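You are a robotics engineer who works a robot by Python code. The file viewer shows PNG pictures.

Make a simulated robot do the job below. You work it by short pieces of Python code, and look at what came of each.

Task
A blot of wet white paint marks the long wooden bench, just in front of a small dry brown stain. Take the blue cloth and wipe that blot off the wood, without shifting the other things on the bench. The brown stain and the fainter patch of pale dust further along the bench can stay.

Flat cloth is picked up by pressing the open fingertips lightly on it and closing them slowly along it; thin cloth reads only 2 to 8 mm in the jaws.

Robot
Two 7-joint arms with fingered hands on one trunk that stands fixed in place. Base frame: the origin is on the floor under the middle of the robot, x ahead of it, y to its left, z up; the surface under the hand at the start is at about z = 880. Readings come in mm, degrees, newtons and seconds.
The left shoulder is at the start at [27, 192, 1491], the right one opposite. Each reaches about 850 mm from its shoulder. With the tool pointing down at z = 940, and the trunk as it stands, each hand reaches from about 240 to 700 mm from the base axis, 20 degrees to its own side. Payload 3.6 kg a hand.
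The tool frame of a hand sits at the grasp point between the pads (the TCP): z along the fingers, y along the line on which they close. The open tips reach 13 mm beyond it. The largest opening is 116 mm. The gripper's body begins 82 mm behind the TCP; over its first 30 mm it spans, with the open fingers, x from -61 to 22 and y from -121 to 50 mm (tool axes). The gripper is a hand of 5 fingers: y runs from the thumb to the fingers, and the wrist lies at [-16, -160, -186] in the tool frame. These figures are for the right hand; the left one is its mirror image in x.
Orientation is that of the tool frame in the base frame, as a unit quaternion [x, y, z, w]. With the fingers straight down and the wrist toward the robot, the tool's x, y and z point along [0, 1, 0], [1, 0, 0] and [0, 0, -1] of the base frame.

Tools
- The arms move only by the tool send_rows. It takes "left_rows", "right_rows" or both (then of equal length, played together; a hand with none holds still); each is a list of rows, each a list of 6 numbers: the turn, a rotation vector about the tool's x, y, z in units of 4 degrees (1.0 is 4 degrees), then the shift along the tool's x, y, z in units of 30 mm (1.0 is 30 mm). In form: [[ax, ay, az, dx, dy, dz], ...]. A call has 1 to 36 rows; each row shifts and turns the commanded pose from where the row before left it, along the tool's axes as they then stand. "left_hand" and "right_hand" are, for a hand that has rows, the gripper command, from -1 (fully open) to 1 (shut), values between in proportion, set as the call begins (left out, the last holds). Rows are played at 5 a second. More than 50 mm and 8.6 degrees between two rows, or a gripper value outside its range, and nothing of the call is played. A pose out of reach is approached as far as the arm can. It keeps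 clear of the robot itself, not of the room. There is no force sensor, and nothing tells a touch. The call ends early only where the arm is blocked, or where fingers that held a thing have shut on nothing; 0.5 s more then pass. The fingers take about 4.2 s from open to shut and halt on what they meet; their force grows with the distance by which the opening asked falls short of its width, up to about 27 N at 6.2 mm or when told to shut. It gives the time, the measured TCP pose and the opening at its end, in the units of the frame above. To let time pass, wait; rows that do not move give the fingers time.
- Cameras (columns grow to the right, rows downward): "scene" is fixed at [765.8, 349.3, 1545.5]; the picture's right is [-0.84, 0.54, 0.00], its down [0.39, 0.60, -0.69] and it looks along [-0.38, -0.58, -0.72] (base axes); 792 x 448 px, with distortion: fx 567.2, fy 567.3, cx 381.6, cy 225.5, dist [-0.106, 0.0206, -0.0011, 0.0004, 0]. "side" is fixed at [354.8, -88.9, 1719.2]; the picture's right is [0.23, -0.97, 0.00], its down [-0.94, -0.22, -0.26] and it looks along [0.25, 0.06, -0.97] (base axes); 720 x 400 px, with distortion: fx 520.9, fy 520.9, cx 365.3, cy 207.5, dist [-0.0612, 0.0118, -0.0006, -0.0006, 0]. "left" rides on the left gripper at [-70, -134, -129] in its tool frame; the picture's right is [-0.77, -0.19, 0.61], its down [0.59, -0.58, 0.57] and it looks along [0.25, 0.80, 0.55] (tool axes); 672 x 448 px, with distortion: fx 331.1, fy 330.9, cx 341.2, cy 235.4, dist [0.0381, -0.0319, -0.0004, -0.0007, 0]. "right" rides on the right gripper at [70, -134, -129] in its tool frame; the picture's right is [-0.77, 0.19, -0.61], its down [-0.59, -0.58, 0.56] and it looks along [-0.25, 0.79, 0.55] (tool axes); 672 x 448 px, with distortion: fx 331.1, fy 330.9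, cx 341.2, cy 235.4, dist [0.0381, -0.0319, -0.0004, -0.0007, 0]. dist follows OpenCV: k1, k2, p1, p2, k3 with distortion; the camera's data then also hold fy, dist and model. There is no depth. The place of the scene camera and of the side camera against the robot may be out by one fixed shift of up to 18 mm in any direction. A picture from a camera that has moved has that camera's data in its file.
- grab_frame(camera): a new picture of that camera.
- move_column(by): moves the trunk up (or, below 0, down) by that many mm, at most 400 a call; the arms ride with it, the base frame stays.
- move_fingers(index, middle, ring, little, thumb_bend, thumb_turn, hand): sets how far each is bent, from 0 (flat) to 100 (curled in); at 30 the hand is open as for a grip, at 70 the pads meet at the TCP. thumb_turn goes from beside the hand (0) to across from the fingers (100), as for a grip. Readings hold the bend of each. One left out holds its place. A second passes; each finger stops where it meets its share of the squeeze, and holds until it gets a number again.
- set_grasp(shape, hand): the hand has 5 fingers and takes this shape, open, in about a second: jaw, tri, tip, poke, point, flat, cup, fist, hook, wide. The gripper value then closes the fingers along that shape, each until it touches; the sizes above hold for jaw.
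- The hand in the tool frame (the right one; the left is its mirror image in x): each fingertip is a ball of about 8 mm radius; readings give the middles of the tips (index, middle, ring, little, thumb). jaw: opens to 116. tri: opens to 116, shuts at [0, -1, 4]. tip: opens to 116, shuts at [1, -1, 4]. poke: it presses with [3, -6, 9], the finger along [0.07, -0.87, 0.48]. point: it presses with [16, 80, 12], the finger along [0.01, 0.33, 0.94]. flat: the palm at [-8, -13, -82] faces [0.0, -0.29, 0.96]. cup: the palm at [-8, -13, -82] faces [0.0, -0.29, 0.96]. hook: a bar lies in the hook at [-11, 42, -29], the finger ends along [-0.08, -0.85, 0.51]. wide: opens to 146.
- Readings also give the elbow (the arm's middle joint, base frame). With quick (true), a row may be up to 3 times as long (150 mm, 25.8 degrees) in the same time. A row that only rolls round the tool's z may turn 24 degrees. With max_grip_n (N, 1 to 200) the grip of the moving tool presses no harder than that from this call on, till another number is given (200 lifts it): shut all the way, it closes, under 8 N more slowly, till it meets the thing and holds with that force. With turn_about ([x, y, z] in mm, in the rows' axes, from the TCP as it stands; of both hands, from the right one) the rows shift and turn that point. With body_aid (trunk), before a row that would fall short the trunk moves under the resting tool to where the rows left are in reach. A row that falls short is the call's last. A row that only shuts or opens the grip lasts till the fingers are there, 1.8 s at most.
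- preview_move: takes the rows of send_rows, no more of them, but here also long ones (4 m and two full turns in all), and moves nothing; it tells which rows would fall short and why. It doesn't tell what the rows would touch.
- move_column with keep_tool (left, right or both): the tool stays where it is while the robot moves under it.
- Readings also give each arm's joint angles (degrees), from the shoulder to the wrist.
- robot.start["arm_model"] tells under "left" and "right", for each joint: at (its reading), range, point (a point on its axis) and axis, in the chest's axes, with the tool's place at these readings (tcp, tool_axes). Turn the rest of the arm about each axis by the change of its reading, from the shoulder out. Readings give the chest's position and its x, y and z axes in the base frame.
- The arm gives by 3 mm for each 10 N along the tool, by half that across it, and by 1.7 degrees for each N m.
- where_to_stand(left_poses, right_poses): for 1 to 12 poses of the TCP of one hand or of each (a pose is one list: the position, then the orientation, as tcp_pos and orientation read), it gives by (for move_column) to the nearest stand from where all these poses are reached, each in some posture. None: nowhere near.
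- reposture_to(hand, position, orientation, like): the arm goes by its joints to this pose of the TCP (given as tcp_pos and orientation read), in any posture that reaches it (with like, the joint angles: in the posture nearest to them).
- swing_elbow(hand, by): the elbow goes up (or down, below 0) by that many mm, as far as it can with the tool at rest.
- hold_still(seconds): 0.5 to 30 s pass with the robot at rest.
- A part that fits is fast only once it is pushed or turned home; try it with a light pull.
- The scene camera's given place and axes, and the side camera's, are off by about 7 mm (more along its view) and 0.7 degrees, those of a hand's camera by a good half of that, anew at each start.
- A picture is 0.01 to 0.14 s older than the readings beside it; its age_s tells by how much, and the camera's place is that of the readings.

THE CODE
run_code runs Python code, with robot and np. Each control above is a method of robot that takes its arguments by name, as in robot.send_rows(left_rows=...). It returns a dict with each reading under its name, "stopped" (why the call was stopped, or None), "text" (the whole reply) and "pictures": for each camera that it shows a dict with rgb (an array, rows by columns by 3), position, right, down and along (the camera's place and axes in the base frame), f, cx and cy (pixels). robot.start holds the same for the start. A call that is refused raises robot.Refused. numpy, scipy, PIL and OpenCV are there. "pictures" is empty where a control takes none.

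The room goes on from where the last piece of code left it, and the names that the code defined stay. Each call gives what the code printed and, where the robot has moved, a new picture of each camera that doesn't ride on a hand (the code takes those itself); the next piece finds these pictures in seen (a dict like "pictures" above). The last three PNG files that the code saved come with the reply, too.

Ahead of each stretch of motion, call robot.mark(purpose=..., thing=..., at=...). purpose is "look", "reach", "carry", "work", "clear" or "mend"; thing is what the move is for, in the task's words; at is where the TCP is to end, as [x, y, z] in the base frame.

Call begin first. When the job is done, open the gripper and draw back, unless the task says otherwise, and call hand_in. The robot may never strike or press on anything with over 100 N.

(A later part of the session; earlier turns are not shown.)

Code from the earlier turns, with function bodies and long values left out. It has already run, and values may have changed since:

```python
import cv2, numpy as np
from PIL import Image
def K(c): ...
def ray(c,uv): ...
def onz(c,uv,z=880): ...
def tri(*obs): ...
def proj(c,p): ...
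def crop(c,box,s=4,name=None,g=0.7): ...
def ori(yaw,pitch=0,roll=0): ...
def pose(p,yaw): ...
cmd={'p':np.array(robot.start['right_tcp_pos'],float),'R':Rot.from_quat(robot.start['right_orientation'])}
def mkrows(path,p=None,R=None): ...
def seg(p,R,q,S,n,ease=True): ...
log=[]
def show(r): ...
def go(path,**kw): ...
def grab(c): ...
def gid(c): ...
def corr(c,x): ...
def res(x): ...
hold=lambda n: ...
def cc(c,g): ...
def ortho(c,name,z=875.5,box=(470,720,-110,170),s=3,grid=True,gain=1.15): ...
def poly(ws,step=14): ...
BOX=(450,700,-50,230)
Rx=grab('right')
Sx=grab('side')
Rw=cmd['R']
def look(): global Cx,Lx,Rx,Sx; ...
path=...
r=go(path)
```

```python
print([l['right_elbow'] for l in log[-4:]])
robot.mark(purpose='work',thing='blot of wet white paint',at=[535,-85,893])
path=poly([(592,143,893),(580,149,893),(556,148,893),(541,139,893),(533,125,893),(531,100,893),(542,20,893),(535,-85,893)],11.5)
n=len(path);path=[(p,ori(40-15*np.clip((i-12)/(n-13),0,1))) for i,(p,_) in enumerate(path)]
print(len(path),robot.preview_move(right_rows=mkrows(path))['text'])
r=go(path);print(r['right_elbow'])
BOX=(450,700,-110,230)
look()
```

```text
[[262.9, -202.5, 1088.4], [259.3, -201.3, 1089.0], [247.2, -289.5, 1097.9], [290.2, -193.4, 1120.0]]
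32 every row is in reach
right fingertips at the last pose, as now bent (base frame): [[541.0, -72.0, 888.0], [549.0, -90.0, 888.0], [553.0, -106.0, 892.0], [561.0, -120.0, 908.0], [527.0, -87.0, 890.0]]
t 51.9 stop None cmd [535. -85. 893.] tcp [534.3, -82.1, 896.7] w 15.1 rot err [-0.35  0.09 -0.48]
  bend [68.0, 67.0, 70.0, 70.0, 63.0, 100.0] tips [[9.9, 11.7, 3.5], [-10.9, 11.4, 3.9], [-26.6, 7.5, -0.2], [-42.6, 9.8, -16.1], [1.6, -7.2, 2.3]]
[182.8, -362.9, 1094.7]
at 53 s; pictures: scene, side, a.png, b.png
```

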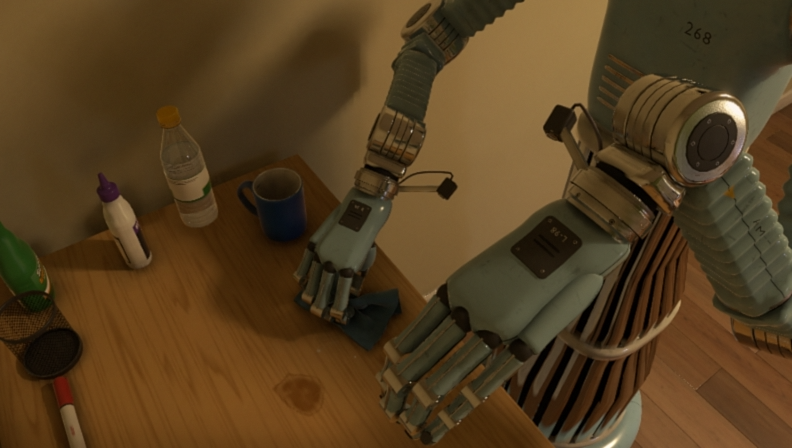

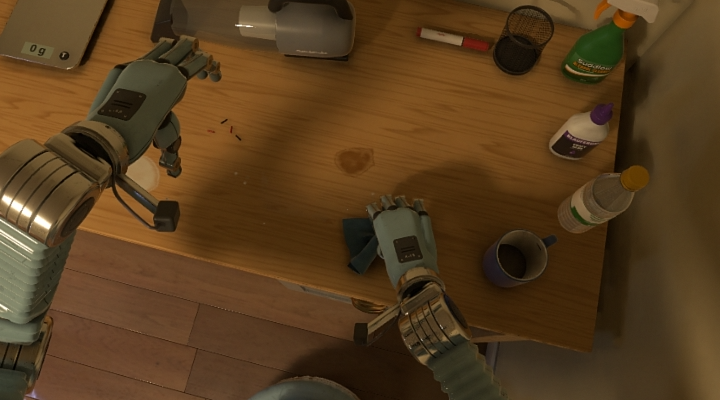

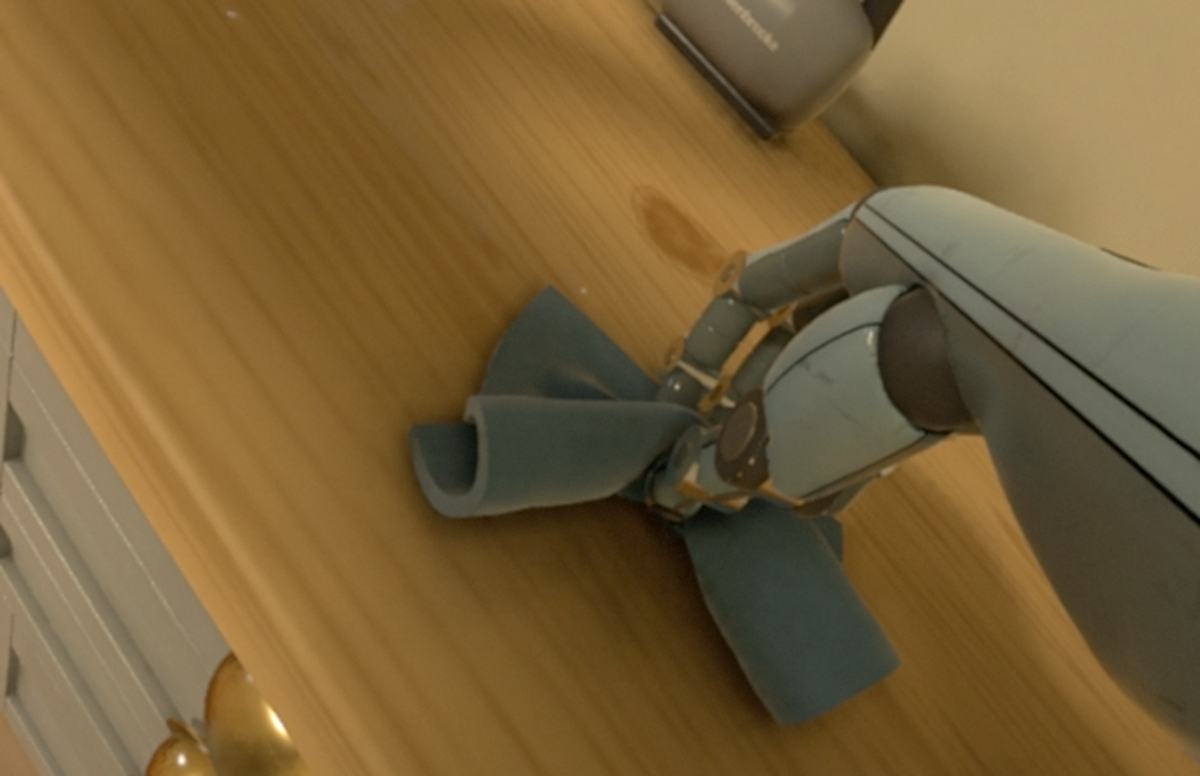

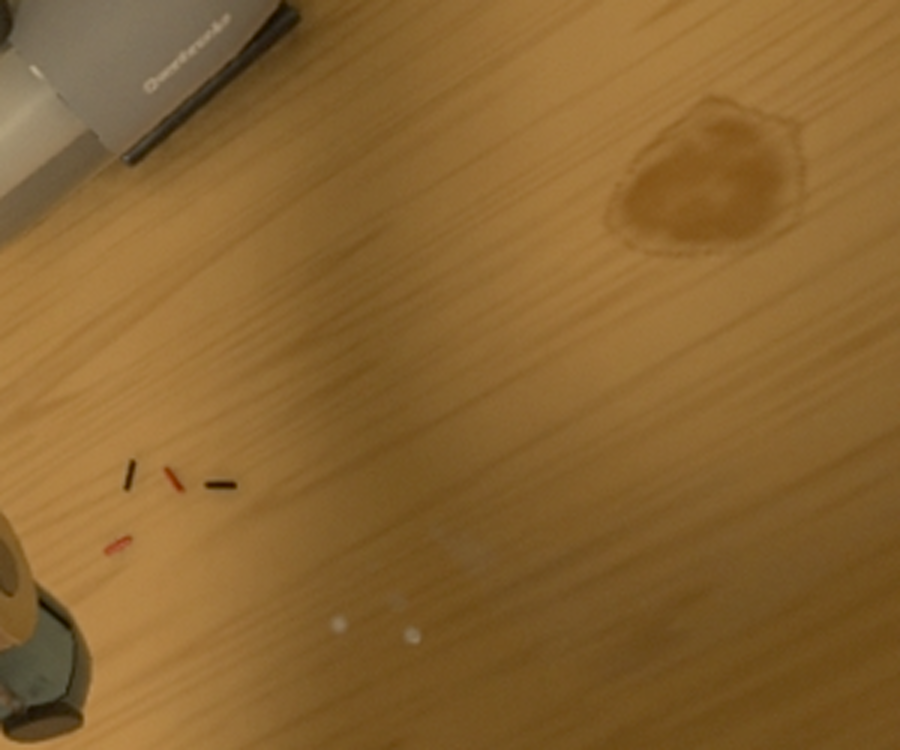

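```python
def avg(k,n=5):
    cs=[grab(k) for _ in range(n)];c=dict(cs[-1]);c['rgb']=np.mean([x['rgb'] for x in cs],0).round().astype(np.uint8);return c
Sa,La,Ca,Ra=avg('side'),avg('left'),avg('scene'),avg('right')
B2=(440,720,-130,270)
o1=ortho(Sa,'side',box=B2,s=3);o2=ortho(La,'left',box=B2,s=3)
Image.fromarray(np.vstack([o1,o2])).save('d.png')
def chroma(o):
    o=cv2.GaussianBlur(o.astype('f4'),(0,0),2);q=o[...,2]/(o[...,0]+1);m=np.median(q[q>0.1]);return np.clip((q-m)*1200+90,0,255).astype(np.uint8)
Image.fromarray(np.vstack([chroma(o1),chroma(o2)])).save('e.png')
crop(Ra,(0,0,480,448),2,'f.png');
```

```text
at 53 s; pictures: d.png, e.png, f.png
```

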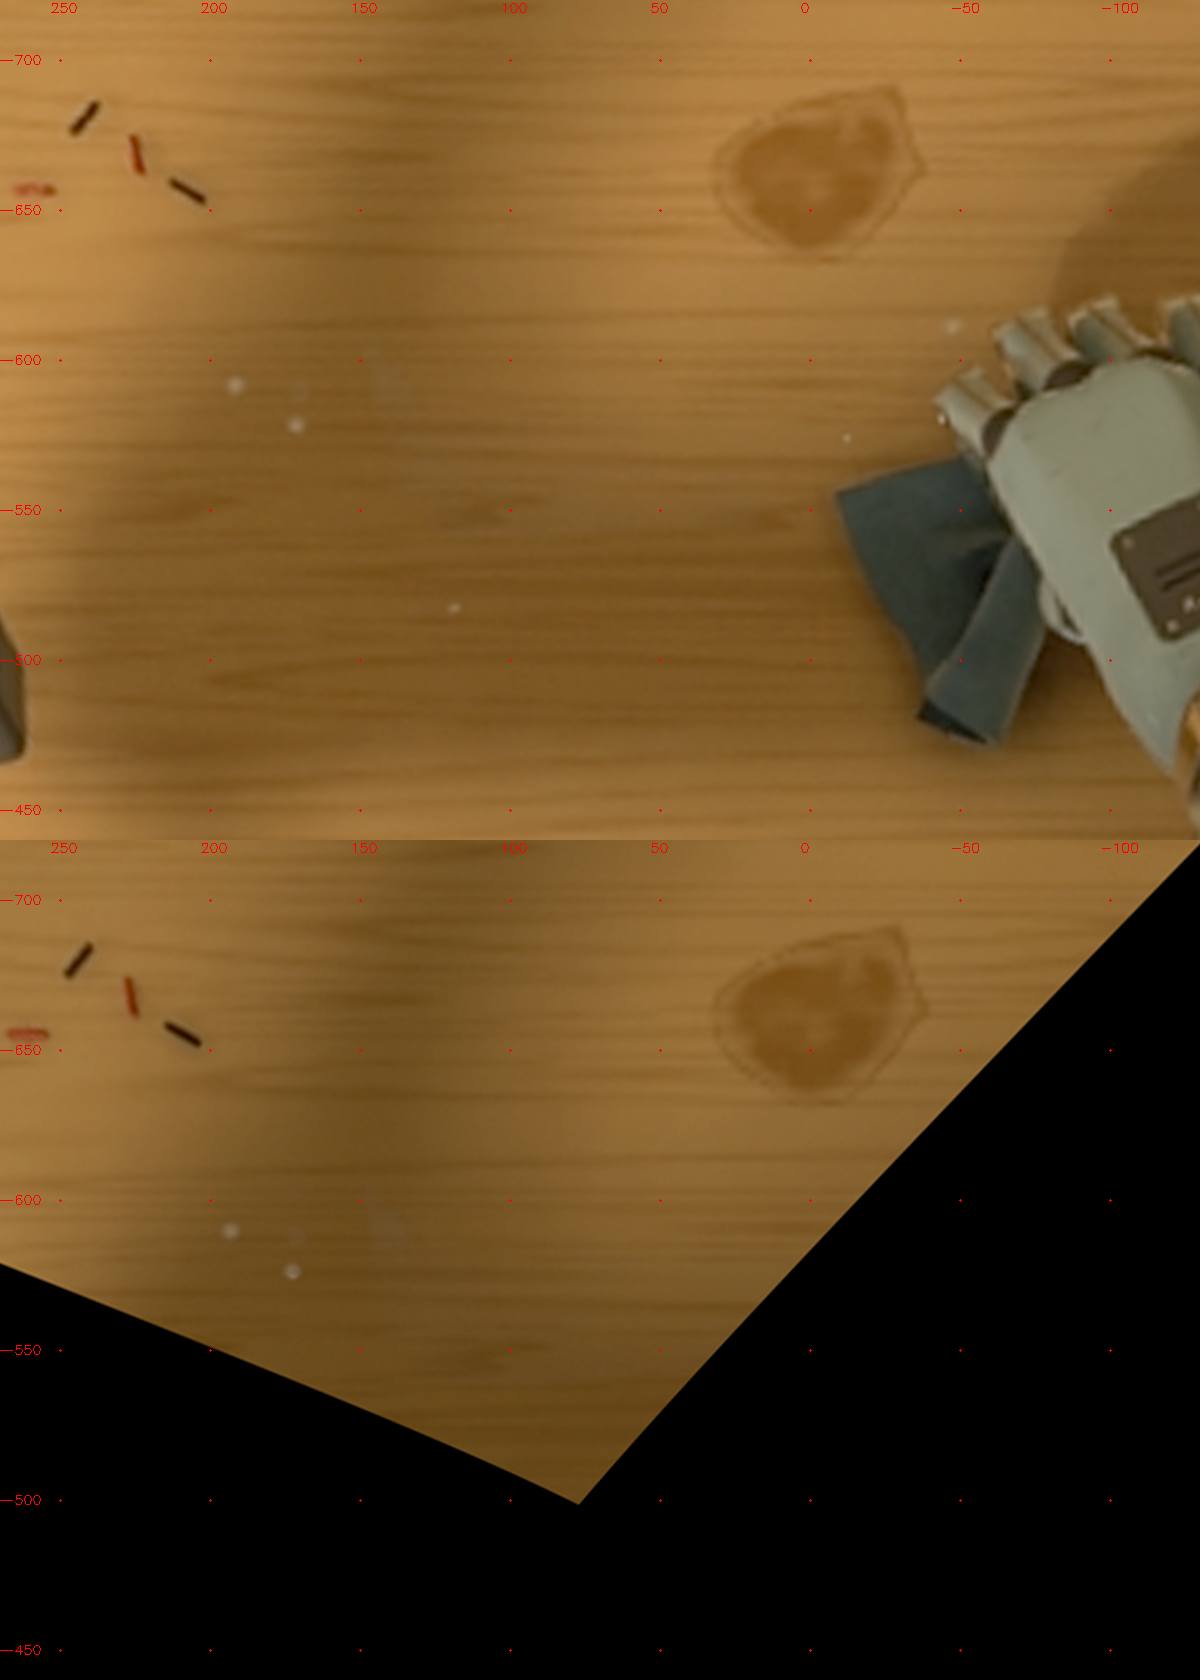

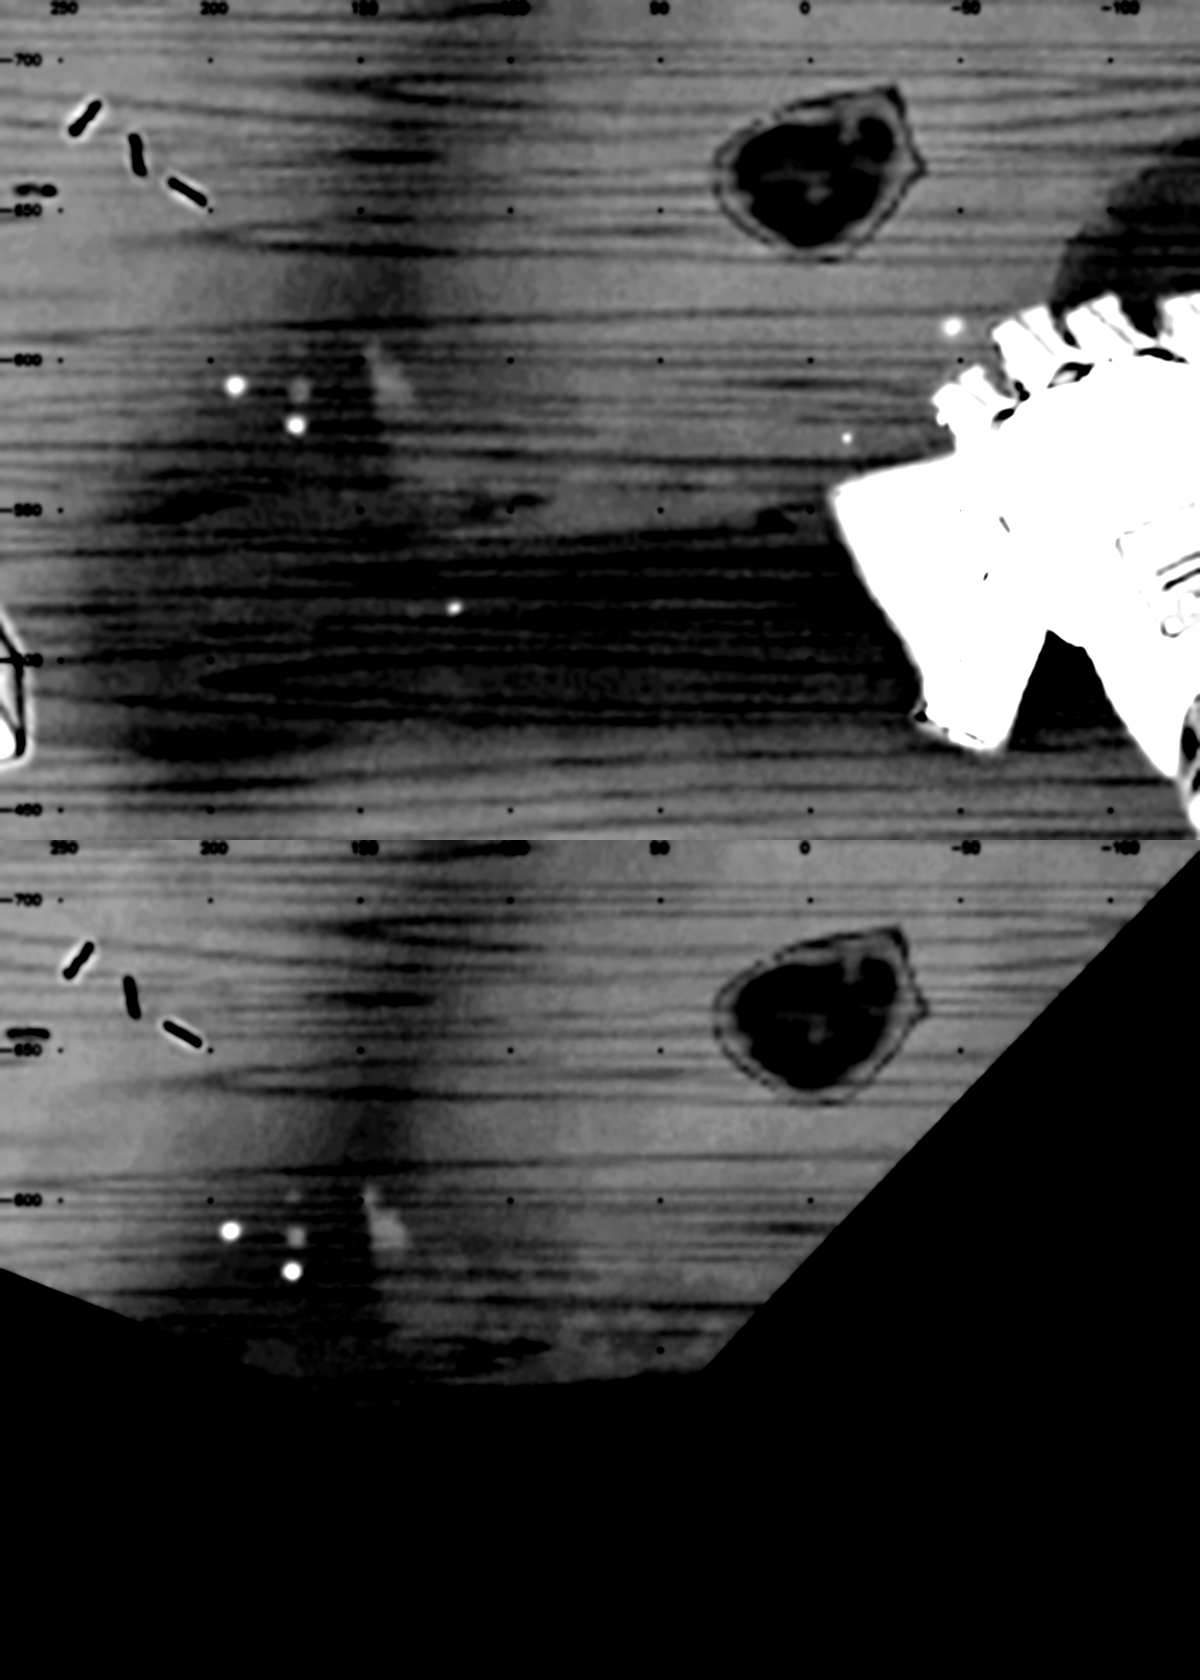

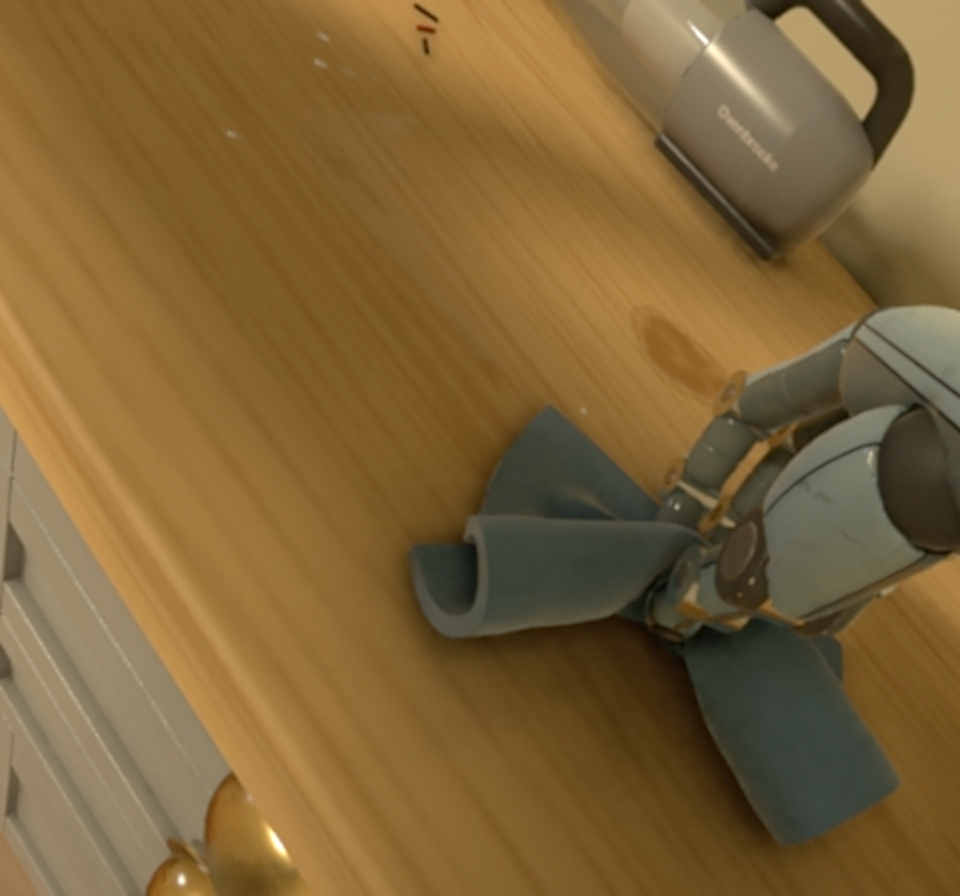

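```python
from scipy.interpolate import PchipInterpolator
W=np.array([(535,-85),(572,-78),(598,-66),(604,-53),(594,-39),(574,-26),(567,-14),(567,20),(578,100),(586,137),(590,172),(586,188),(577,183),(570,166),(545,142),(511,114),(503,104)],float)
sW=np.r_[0,np.cumsum(np.linalg.norm(np.diff(W,axis=0),axis=1))];f=PchipInterpolator(sW,W)
sp=np.array([(604,-52),(567,-16),(586,187),(571,167),(511,114)])
ss=[0]
while ss[-1]<sW[-1]:
    d=np.min(np.linalg.norm(sp-f(ss[-1]+4),axis=1));ss.append(ss[-1]+np.clip(5+0.25*d,6,17))
ss=np.array(ss[1:])*sW[-1]/ss[-1]
path=[(np.r_[f(s),893],ori(25+10*np.clip((s-130)/170,0,1))) for s in ss]
k=int(np.argmin([np.linalg.norm(p[:2]-(586,188)) for p,_ in path]))+1
print(len(path),k)
pv=robot.preview_move(right_rows=mkrows(path[:k]))['text'];print(pv)
if pv.startswith('every'):
    robot.mark(purpose='work',thing='blot of wet white paint',at=[586,188,893])
    r=go(path[:k]);rest=path[k:]
    BOX=(450,700,-110,280);look()
    Image.fromarray(ortho(Sx,'side',box=(440,720,-180,290))).save('c.png')
```

```text
45 30
every row is in reach
right fingertips at the last pose, as now bent (base frame): [[590.0, 202.0, 888.0], [601.0, 186.0, 888.0], [608.0, 170.0, 892.0], [619.0, 158.0, 908.0], [580.0, 184.0, 890.0]]
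t 58.9 stop None cmd [586.9 187.4 893. ] tcp [587.1, 186.5, 896.1] w 15.1 rot err [-0.15 -0.05  0.18]
  bend [68.0, 67.0, 70.0, 70.0, 63.0, 100.0] tips [[9.9, 11.7, 3.5], [-10.9, 11.4, 3.9], [-26.6, 7.5, -0.2], [-42.6, 9.8, -16.1], [1.6, -7.2, 2.3]]
at 59 s; pictures: scene, side, a.png, b.png, c.png
```

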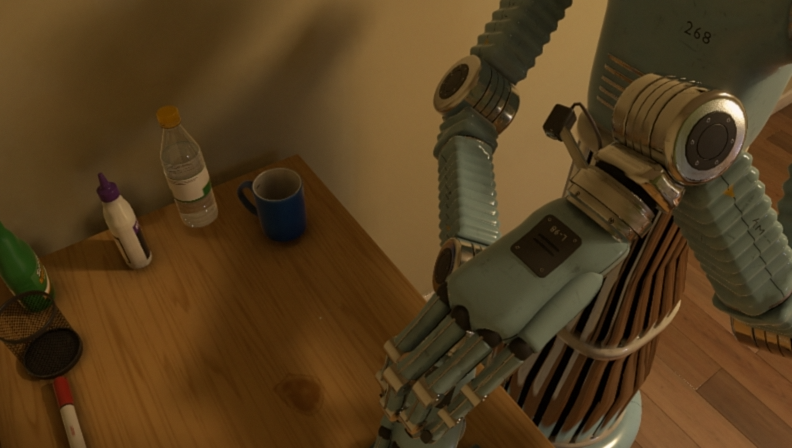

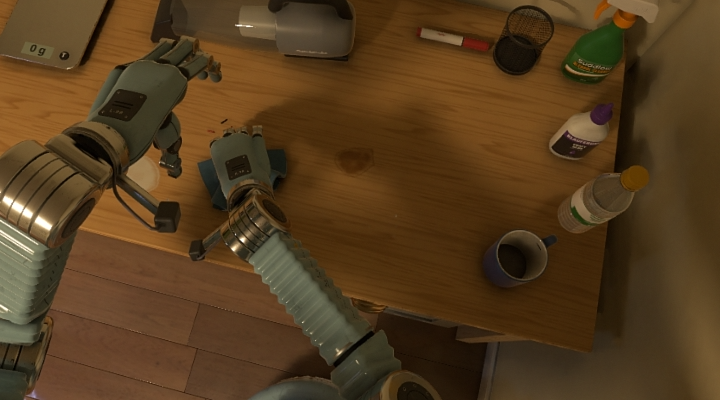

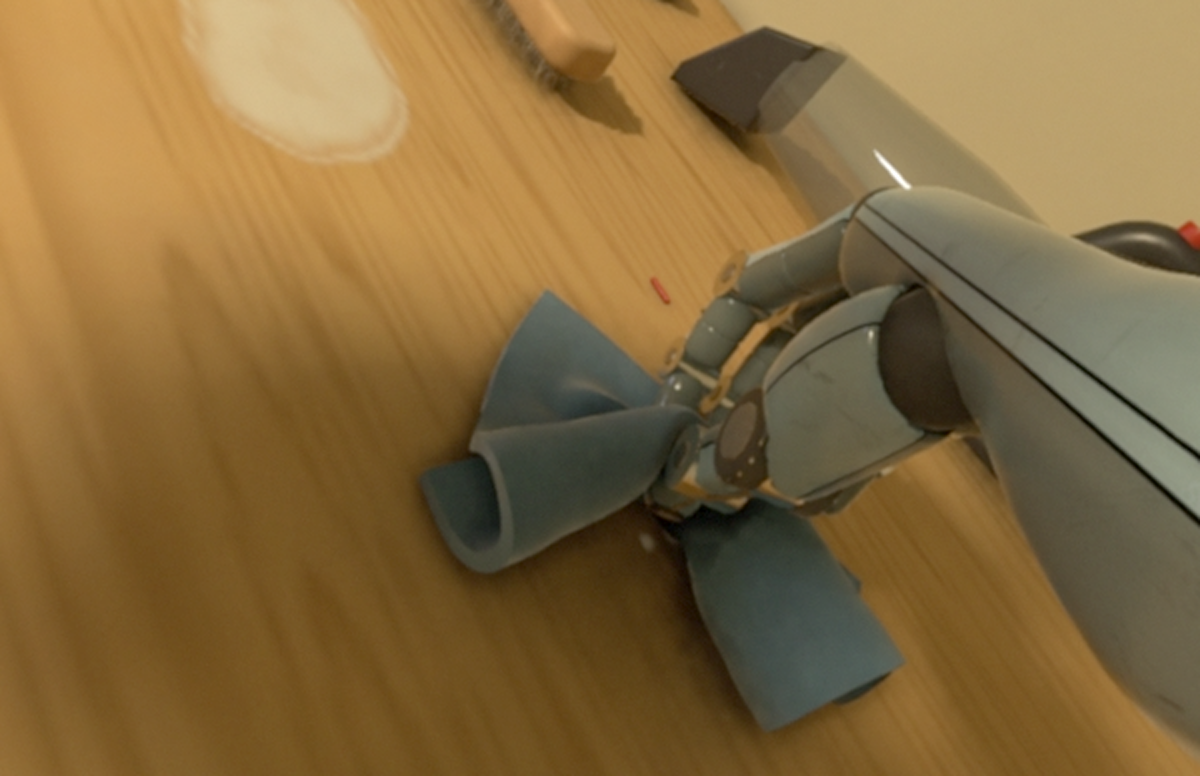

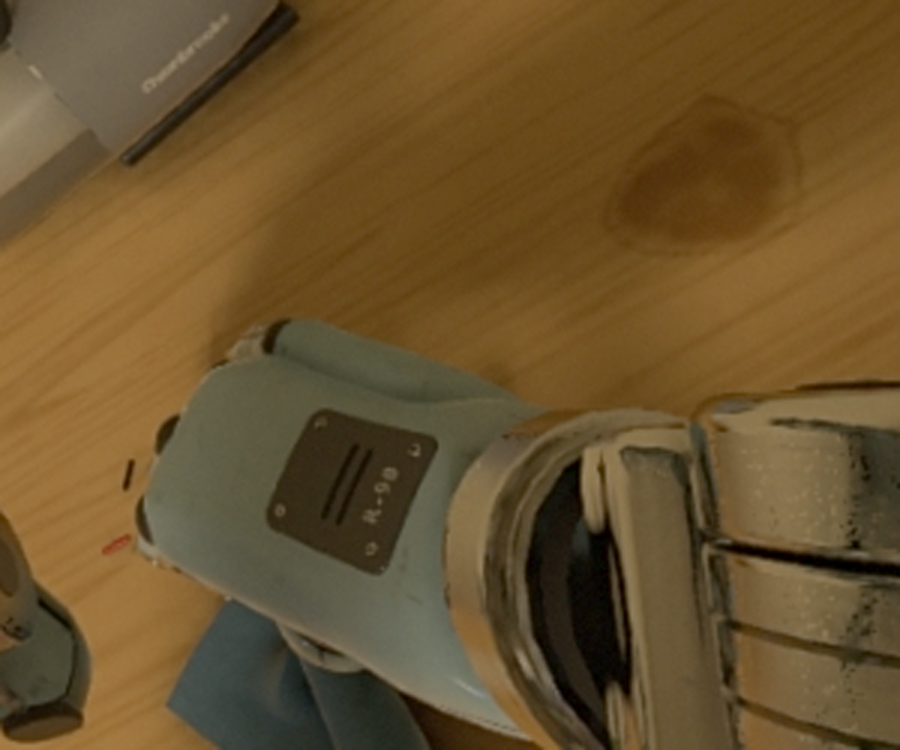

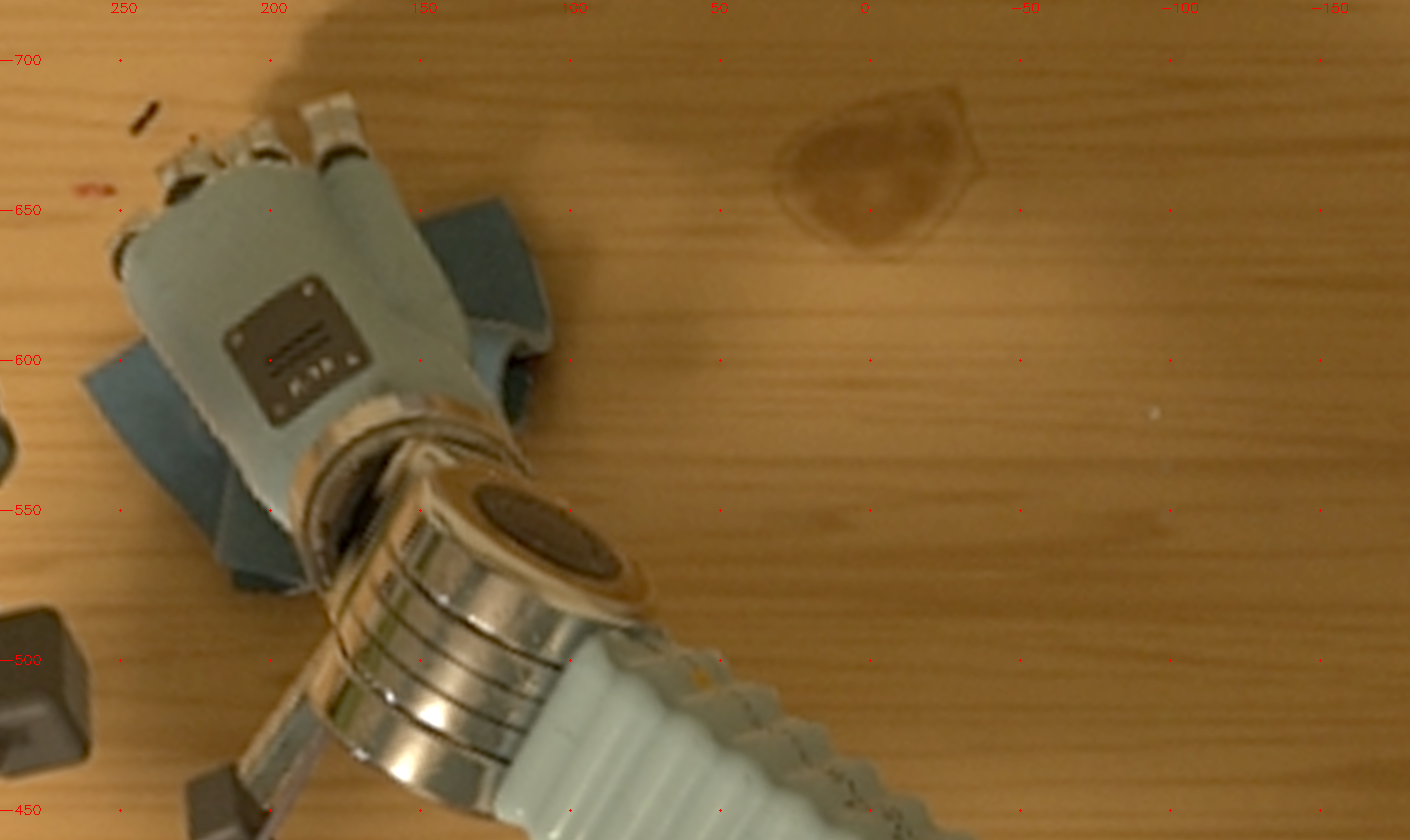

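```python
print(proj(cc(Rx,3),(517,119,876)))
W=np.array([cmd['p'][:2],(577,182),(569,167),(545,146),(520,126),(511,112),(514,90),(545,30),(568,-50),(574,-97),(578,-120)],float)
sW=np.r_[0,np.cumsum(np.linalg.norm(np.diff(W,axis=0),axis=1))];f=PchipInterpolator(sW,W)
sp=np.array([(586,187),(571,167),(511,114),(574,-99)])
ss=[0]
while ss[-1]<sW[-1]:
    d=np.min(np.linalg.norm(sp-f(min(ss[-1]+4,sW[-1])),axis=1));ss.append(ss[-1]+np.clip(5+0.25*d,6,19))
ss=np.array(ss[1:])*sW[-1]/ss[-1]
path=[(np.r_[f(s),893],ori(35-18*np.clip((s-130)/220,0,1))) for s in ss]
pv=robot.preview_move(right_rows=mkrows(path))['text'];print(len(path),pv)
if pv.startswith('every'):
    robot.mark(purpose='work',thing='blot of wet white paint',at=[578,-120,893])
    r=go(path)
    Sa,La,Ra=avg('side',3),avg('left',3),grab('right')
    B2=(440,720,-180,300)
    o1=ortho(Sa,'side',box=B2,s=3);o2=ortho(La,'left',box=B2,s=3)
    Image.fromarray(np.vstack([o1,o2])).save('d.png');Image.fromarray(np.vstack([chroma(o1),chroma(o2)])).save('e.png');crop(Ra,(0,0,480,448),2,'f.png')
```

```text
[[294.70046282 502.68176945]]
32 every row is in reach
right fingertips at the last pose, as now bent (base frame): [[586.0, -108.0, 888.0], [592.0, -127.0, 888.0], [593.0, -144.0, 892.0], [600.0, -158.0, 908.0], [570.0, -121.0, 890.0]]
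t 65.6 stop None cmd [ 578. -120.  893.] tcp [578.7, -117.9, 896.8] w 15.1 rot err [-0.25  0.04 -0.41]
  bend [68.0, 67.0, 70.0, 70.0, 63.0, 100.0] tips [[9.0, 11.6, 3.8], [-9.7, 12.6, 4.6], [-26.6, 7.5, -0.2], [-42.6, 9.8, -16.1], [0.2, -6.3, 1.7]]
at 66 s; pictures: scene, side, d.png, e.png, f.png
```

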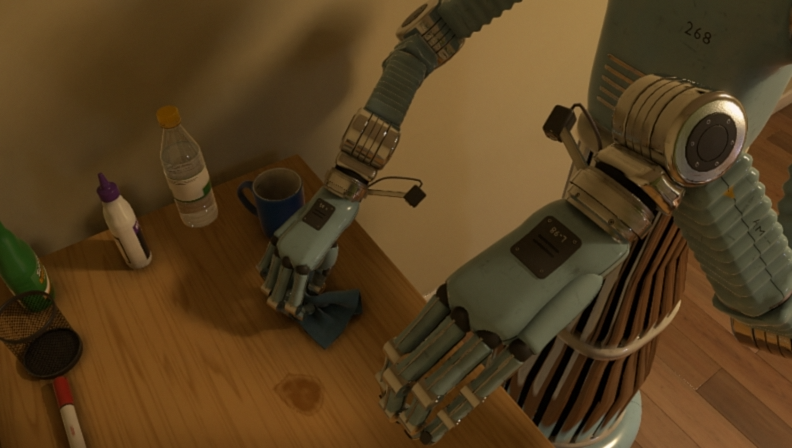

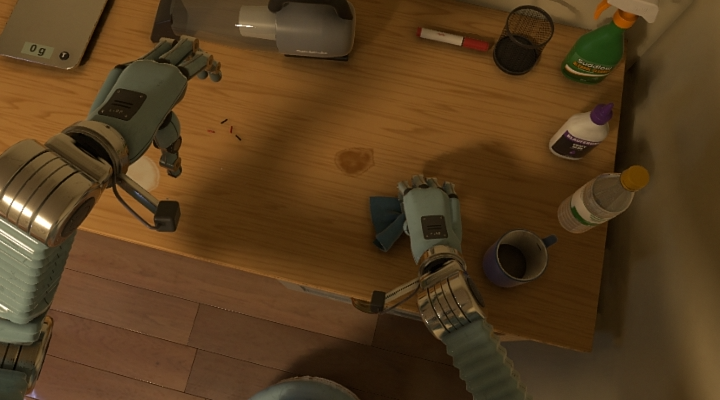

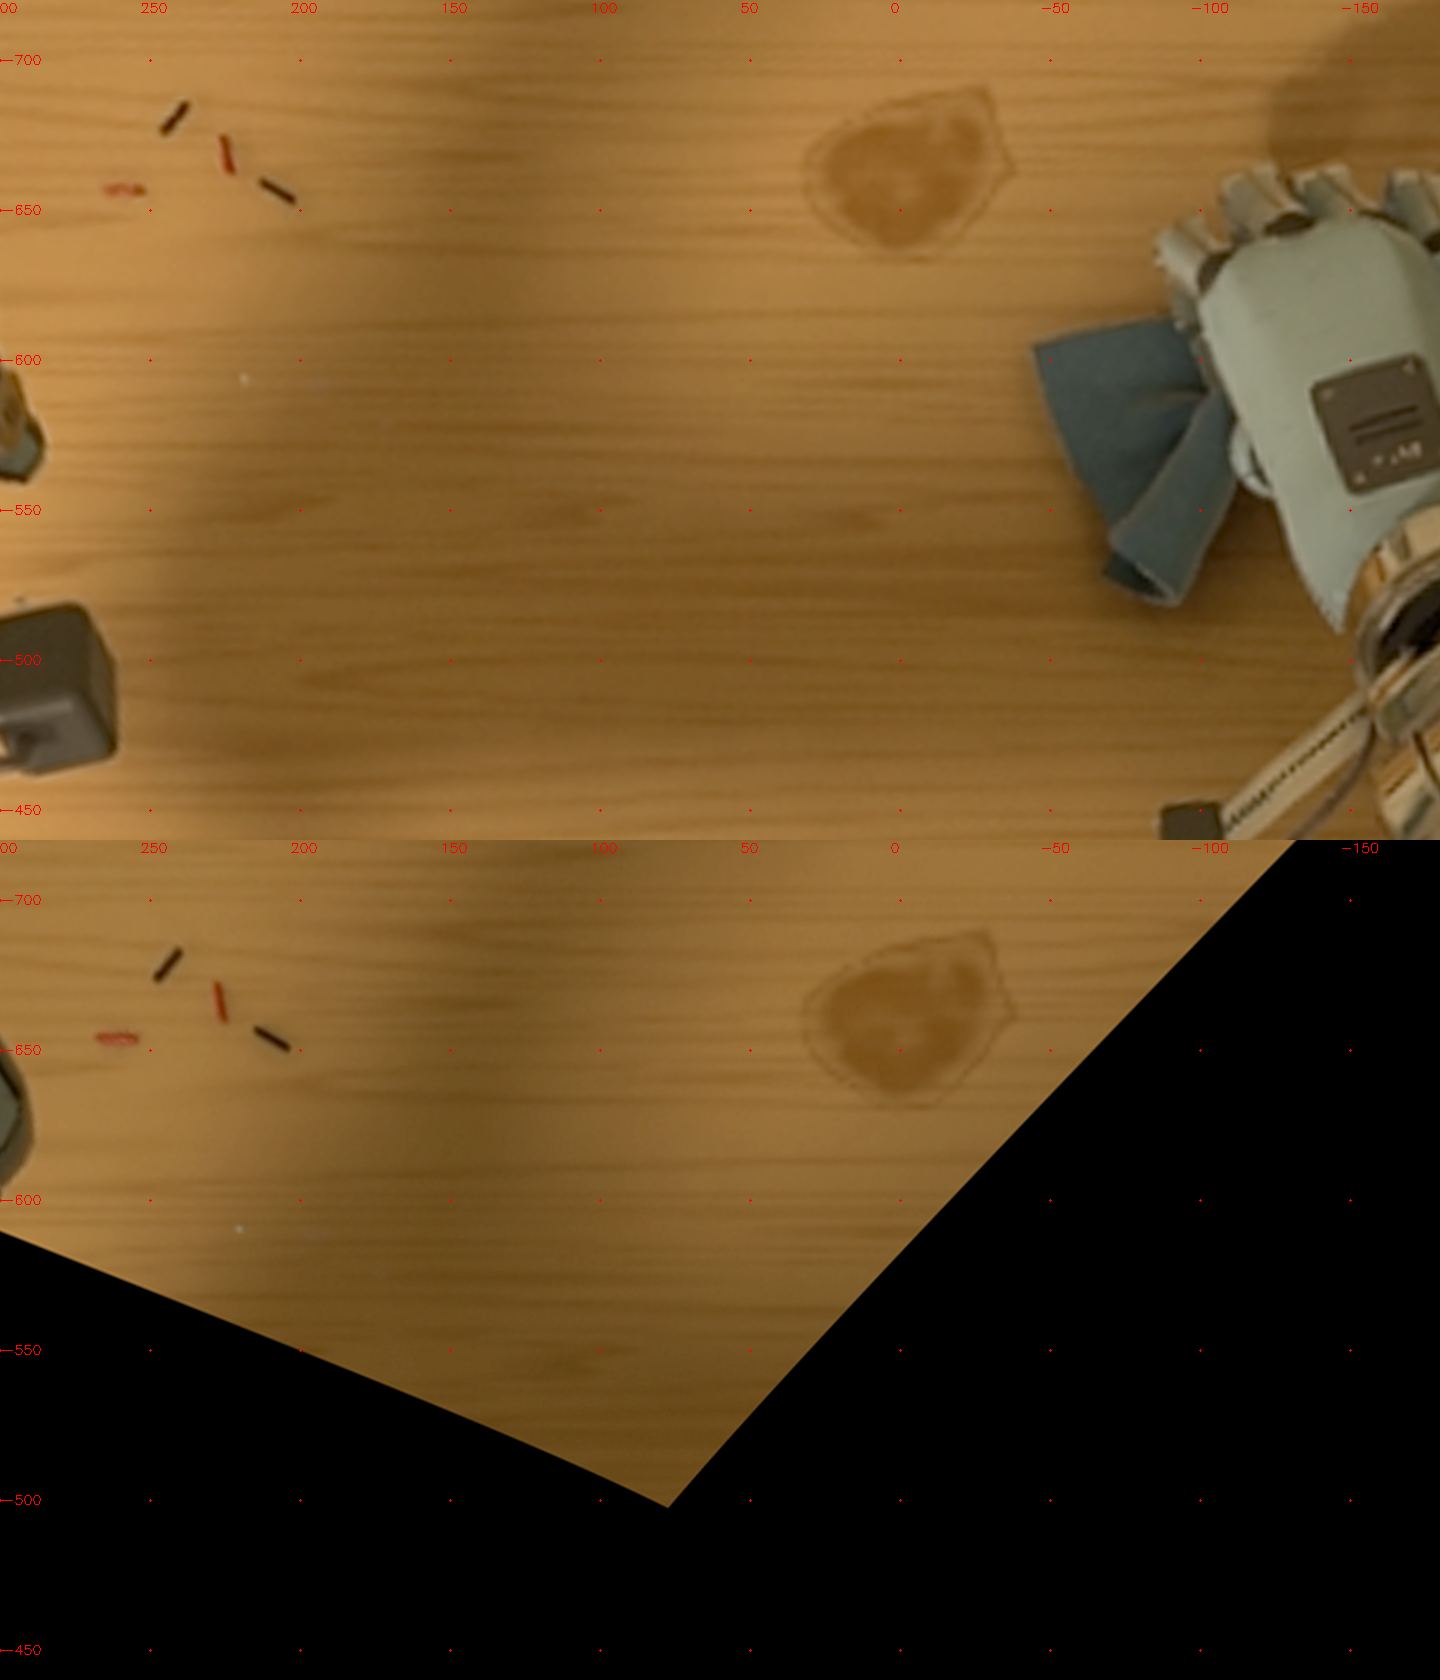

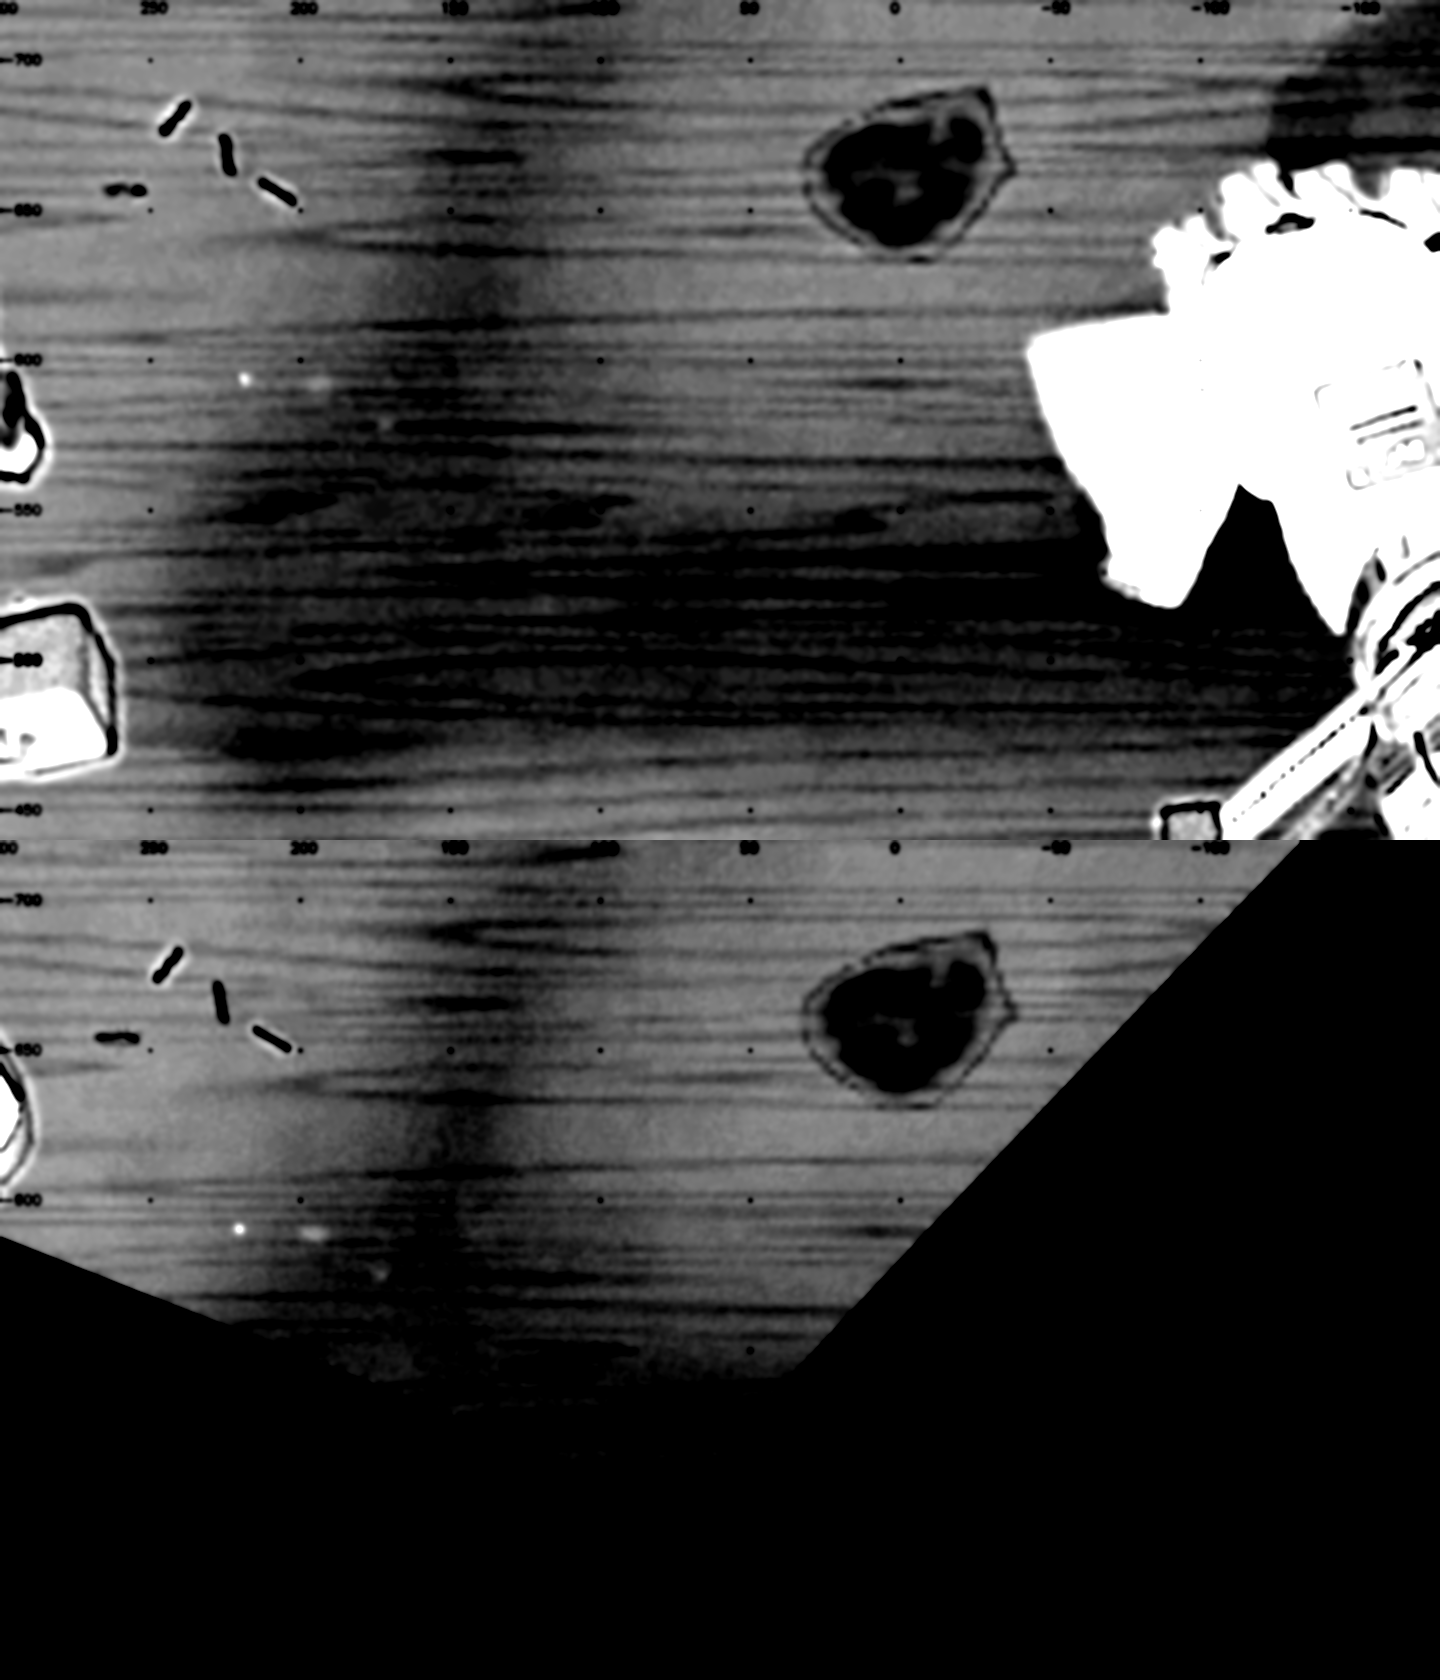

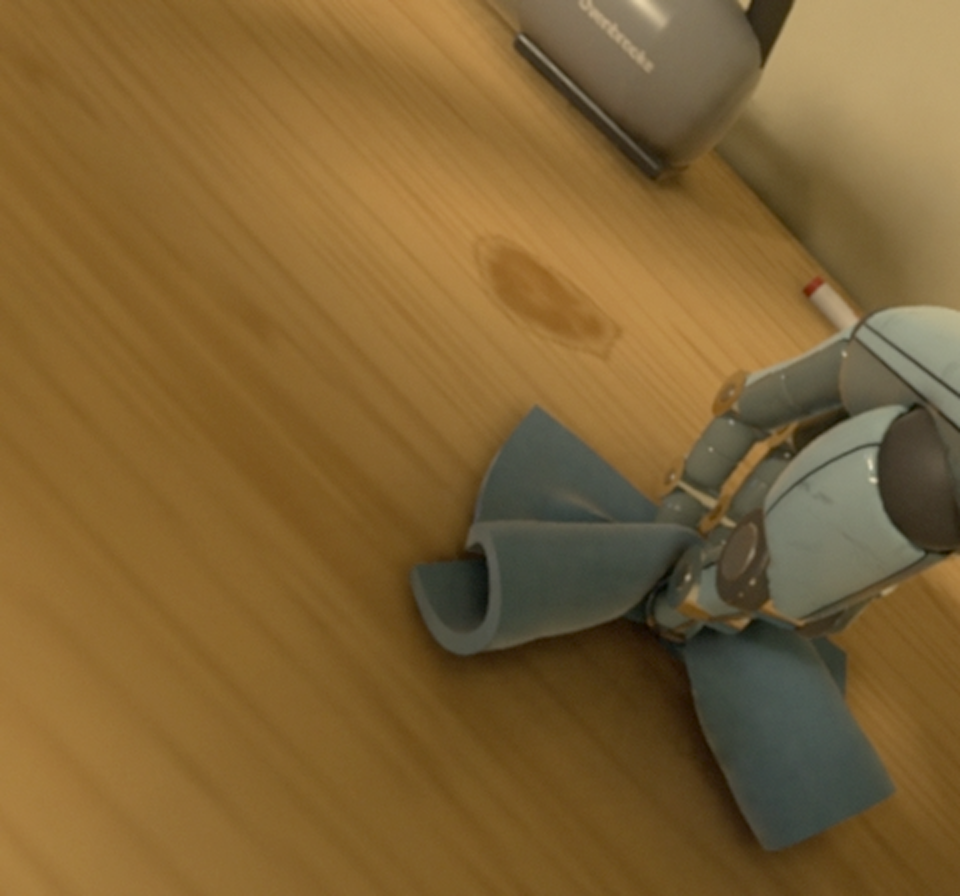

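```python
robot.mark(purpose='carry',thing='blue cloth',at=[680,-159,900])
pts=[(579,-120,900),(586,-123,911),(602,-129,920),(624,-138,924),(647,-147,923),(666,-154,917),(677,-158,908),(680,-159,900)]
yaws=[17,16,14.5,12,9.5,7,6,5.5]
r=go([(p,ori(y)) for p,y in zip(pts,yaws)])
crop(grab('right'),(0,60,600,448),2,'a.png')
Image.fromarray(ortho(grab('side'),'side',box=(440,780,-290,100))).save('c.png')
```

```text
t 67.7 stop None cmd [ 680. -159.  900.] tcp [679.0, -159.9, 899.6] w 15.0 rot err [ 0.    0.   -0.18]
  bend [68.0, 67.0, 70.0, 70.0, 63.0, 100.0] tips [[9.0, 11.6, 3.8], [-10.1, 12.1, 4.0], [-26.6, 7.5, -0.2], [-42.6, 9.8, -16.1], [-0.8, -6.5, 1.7]]
at 68 s; pictures: scene, side, a.png, c.png
```

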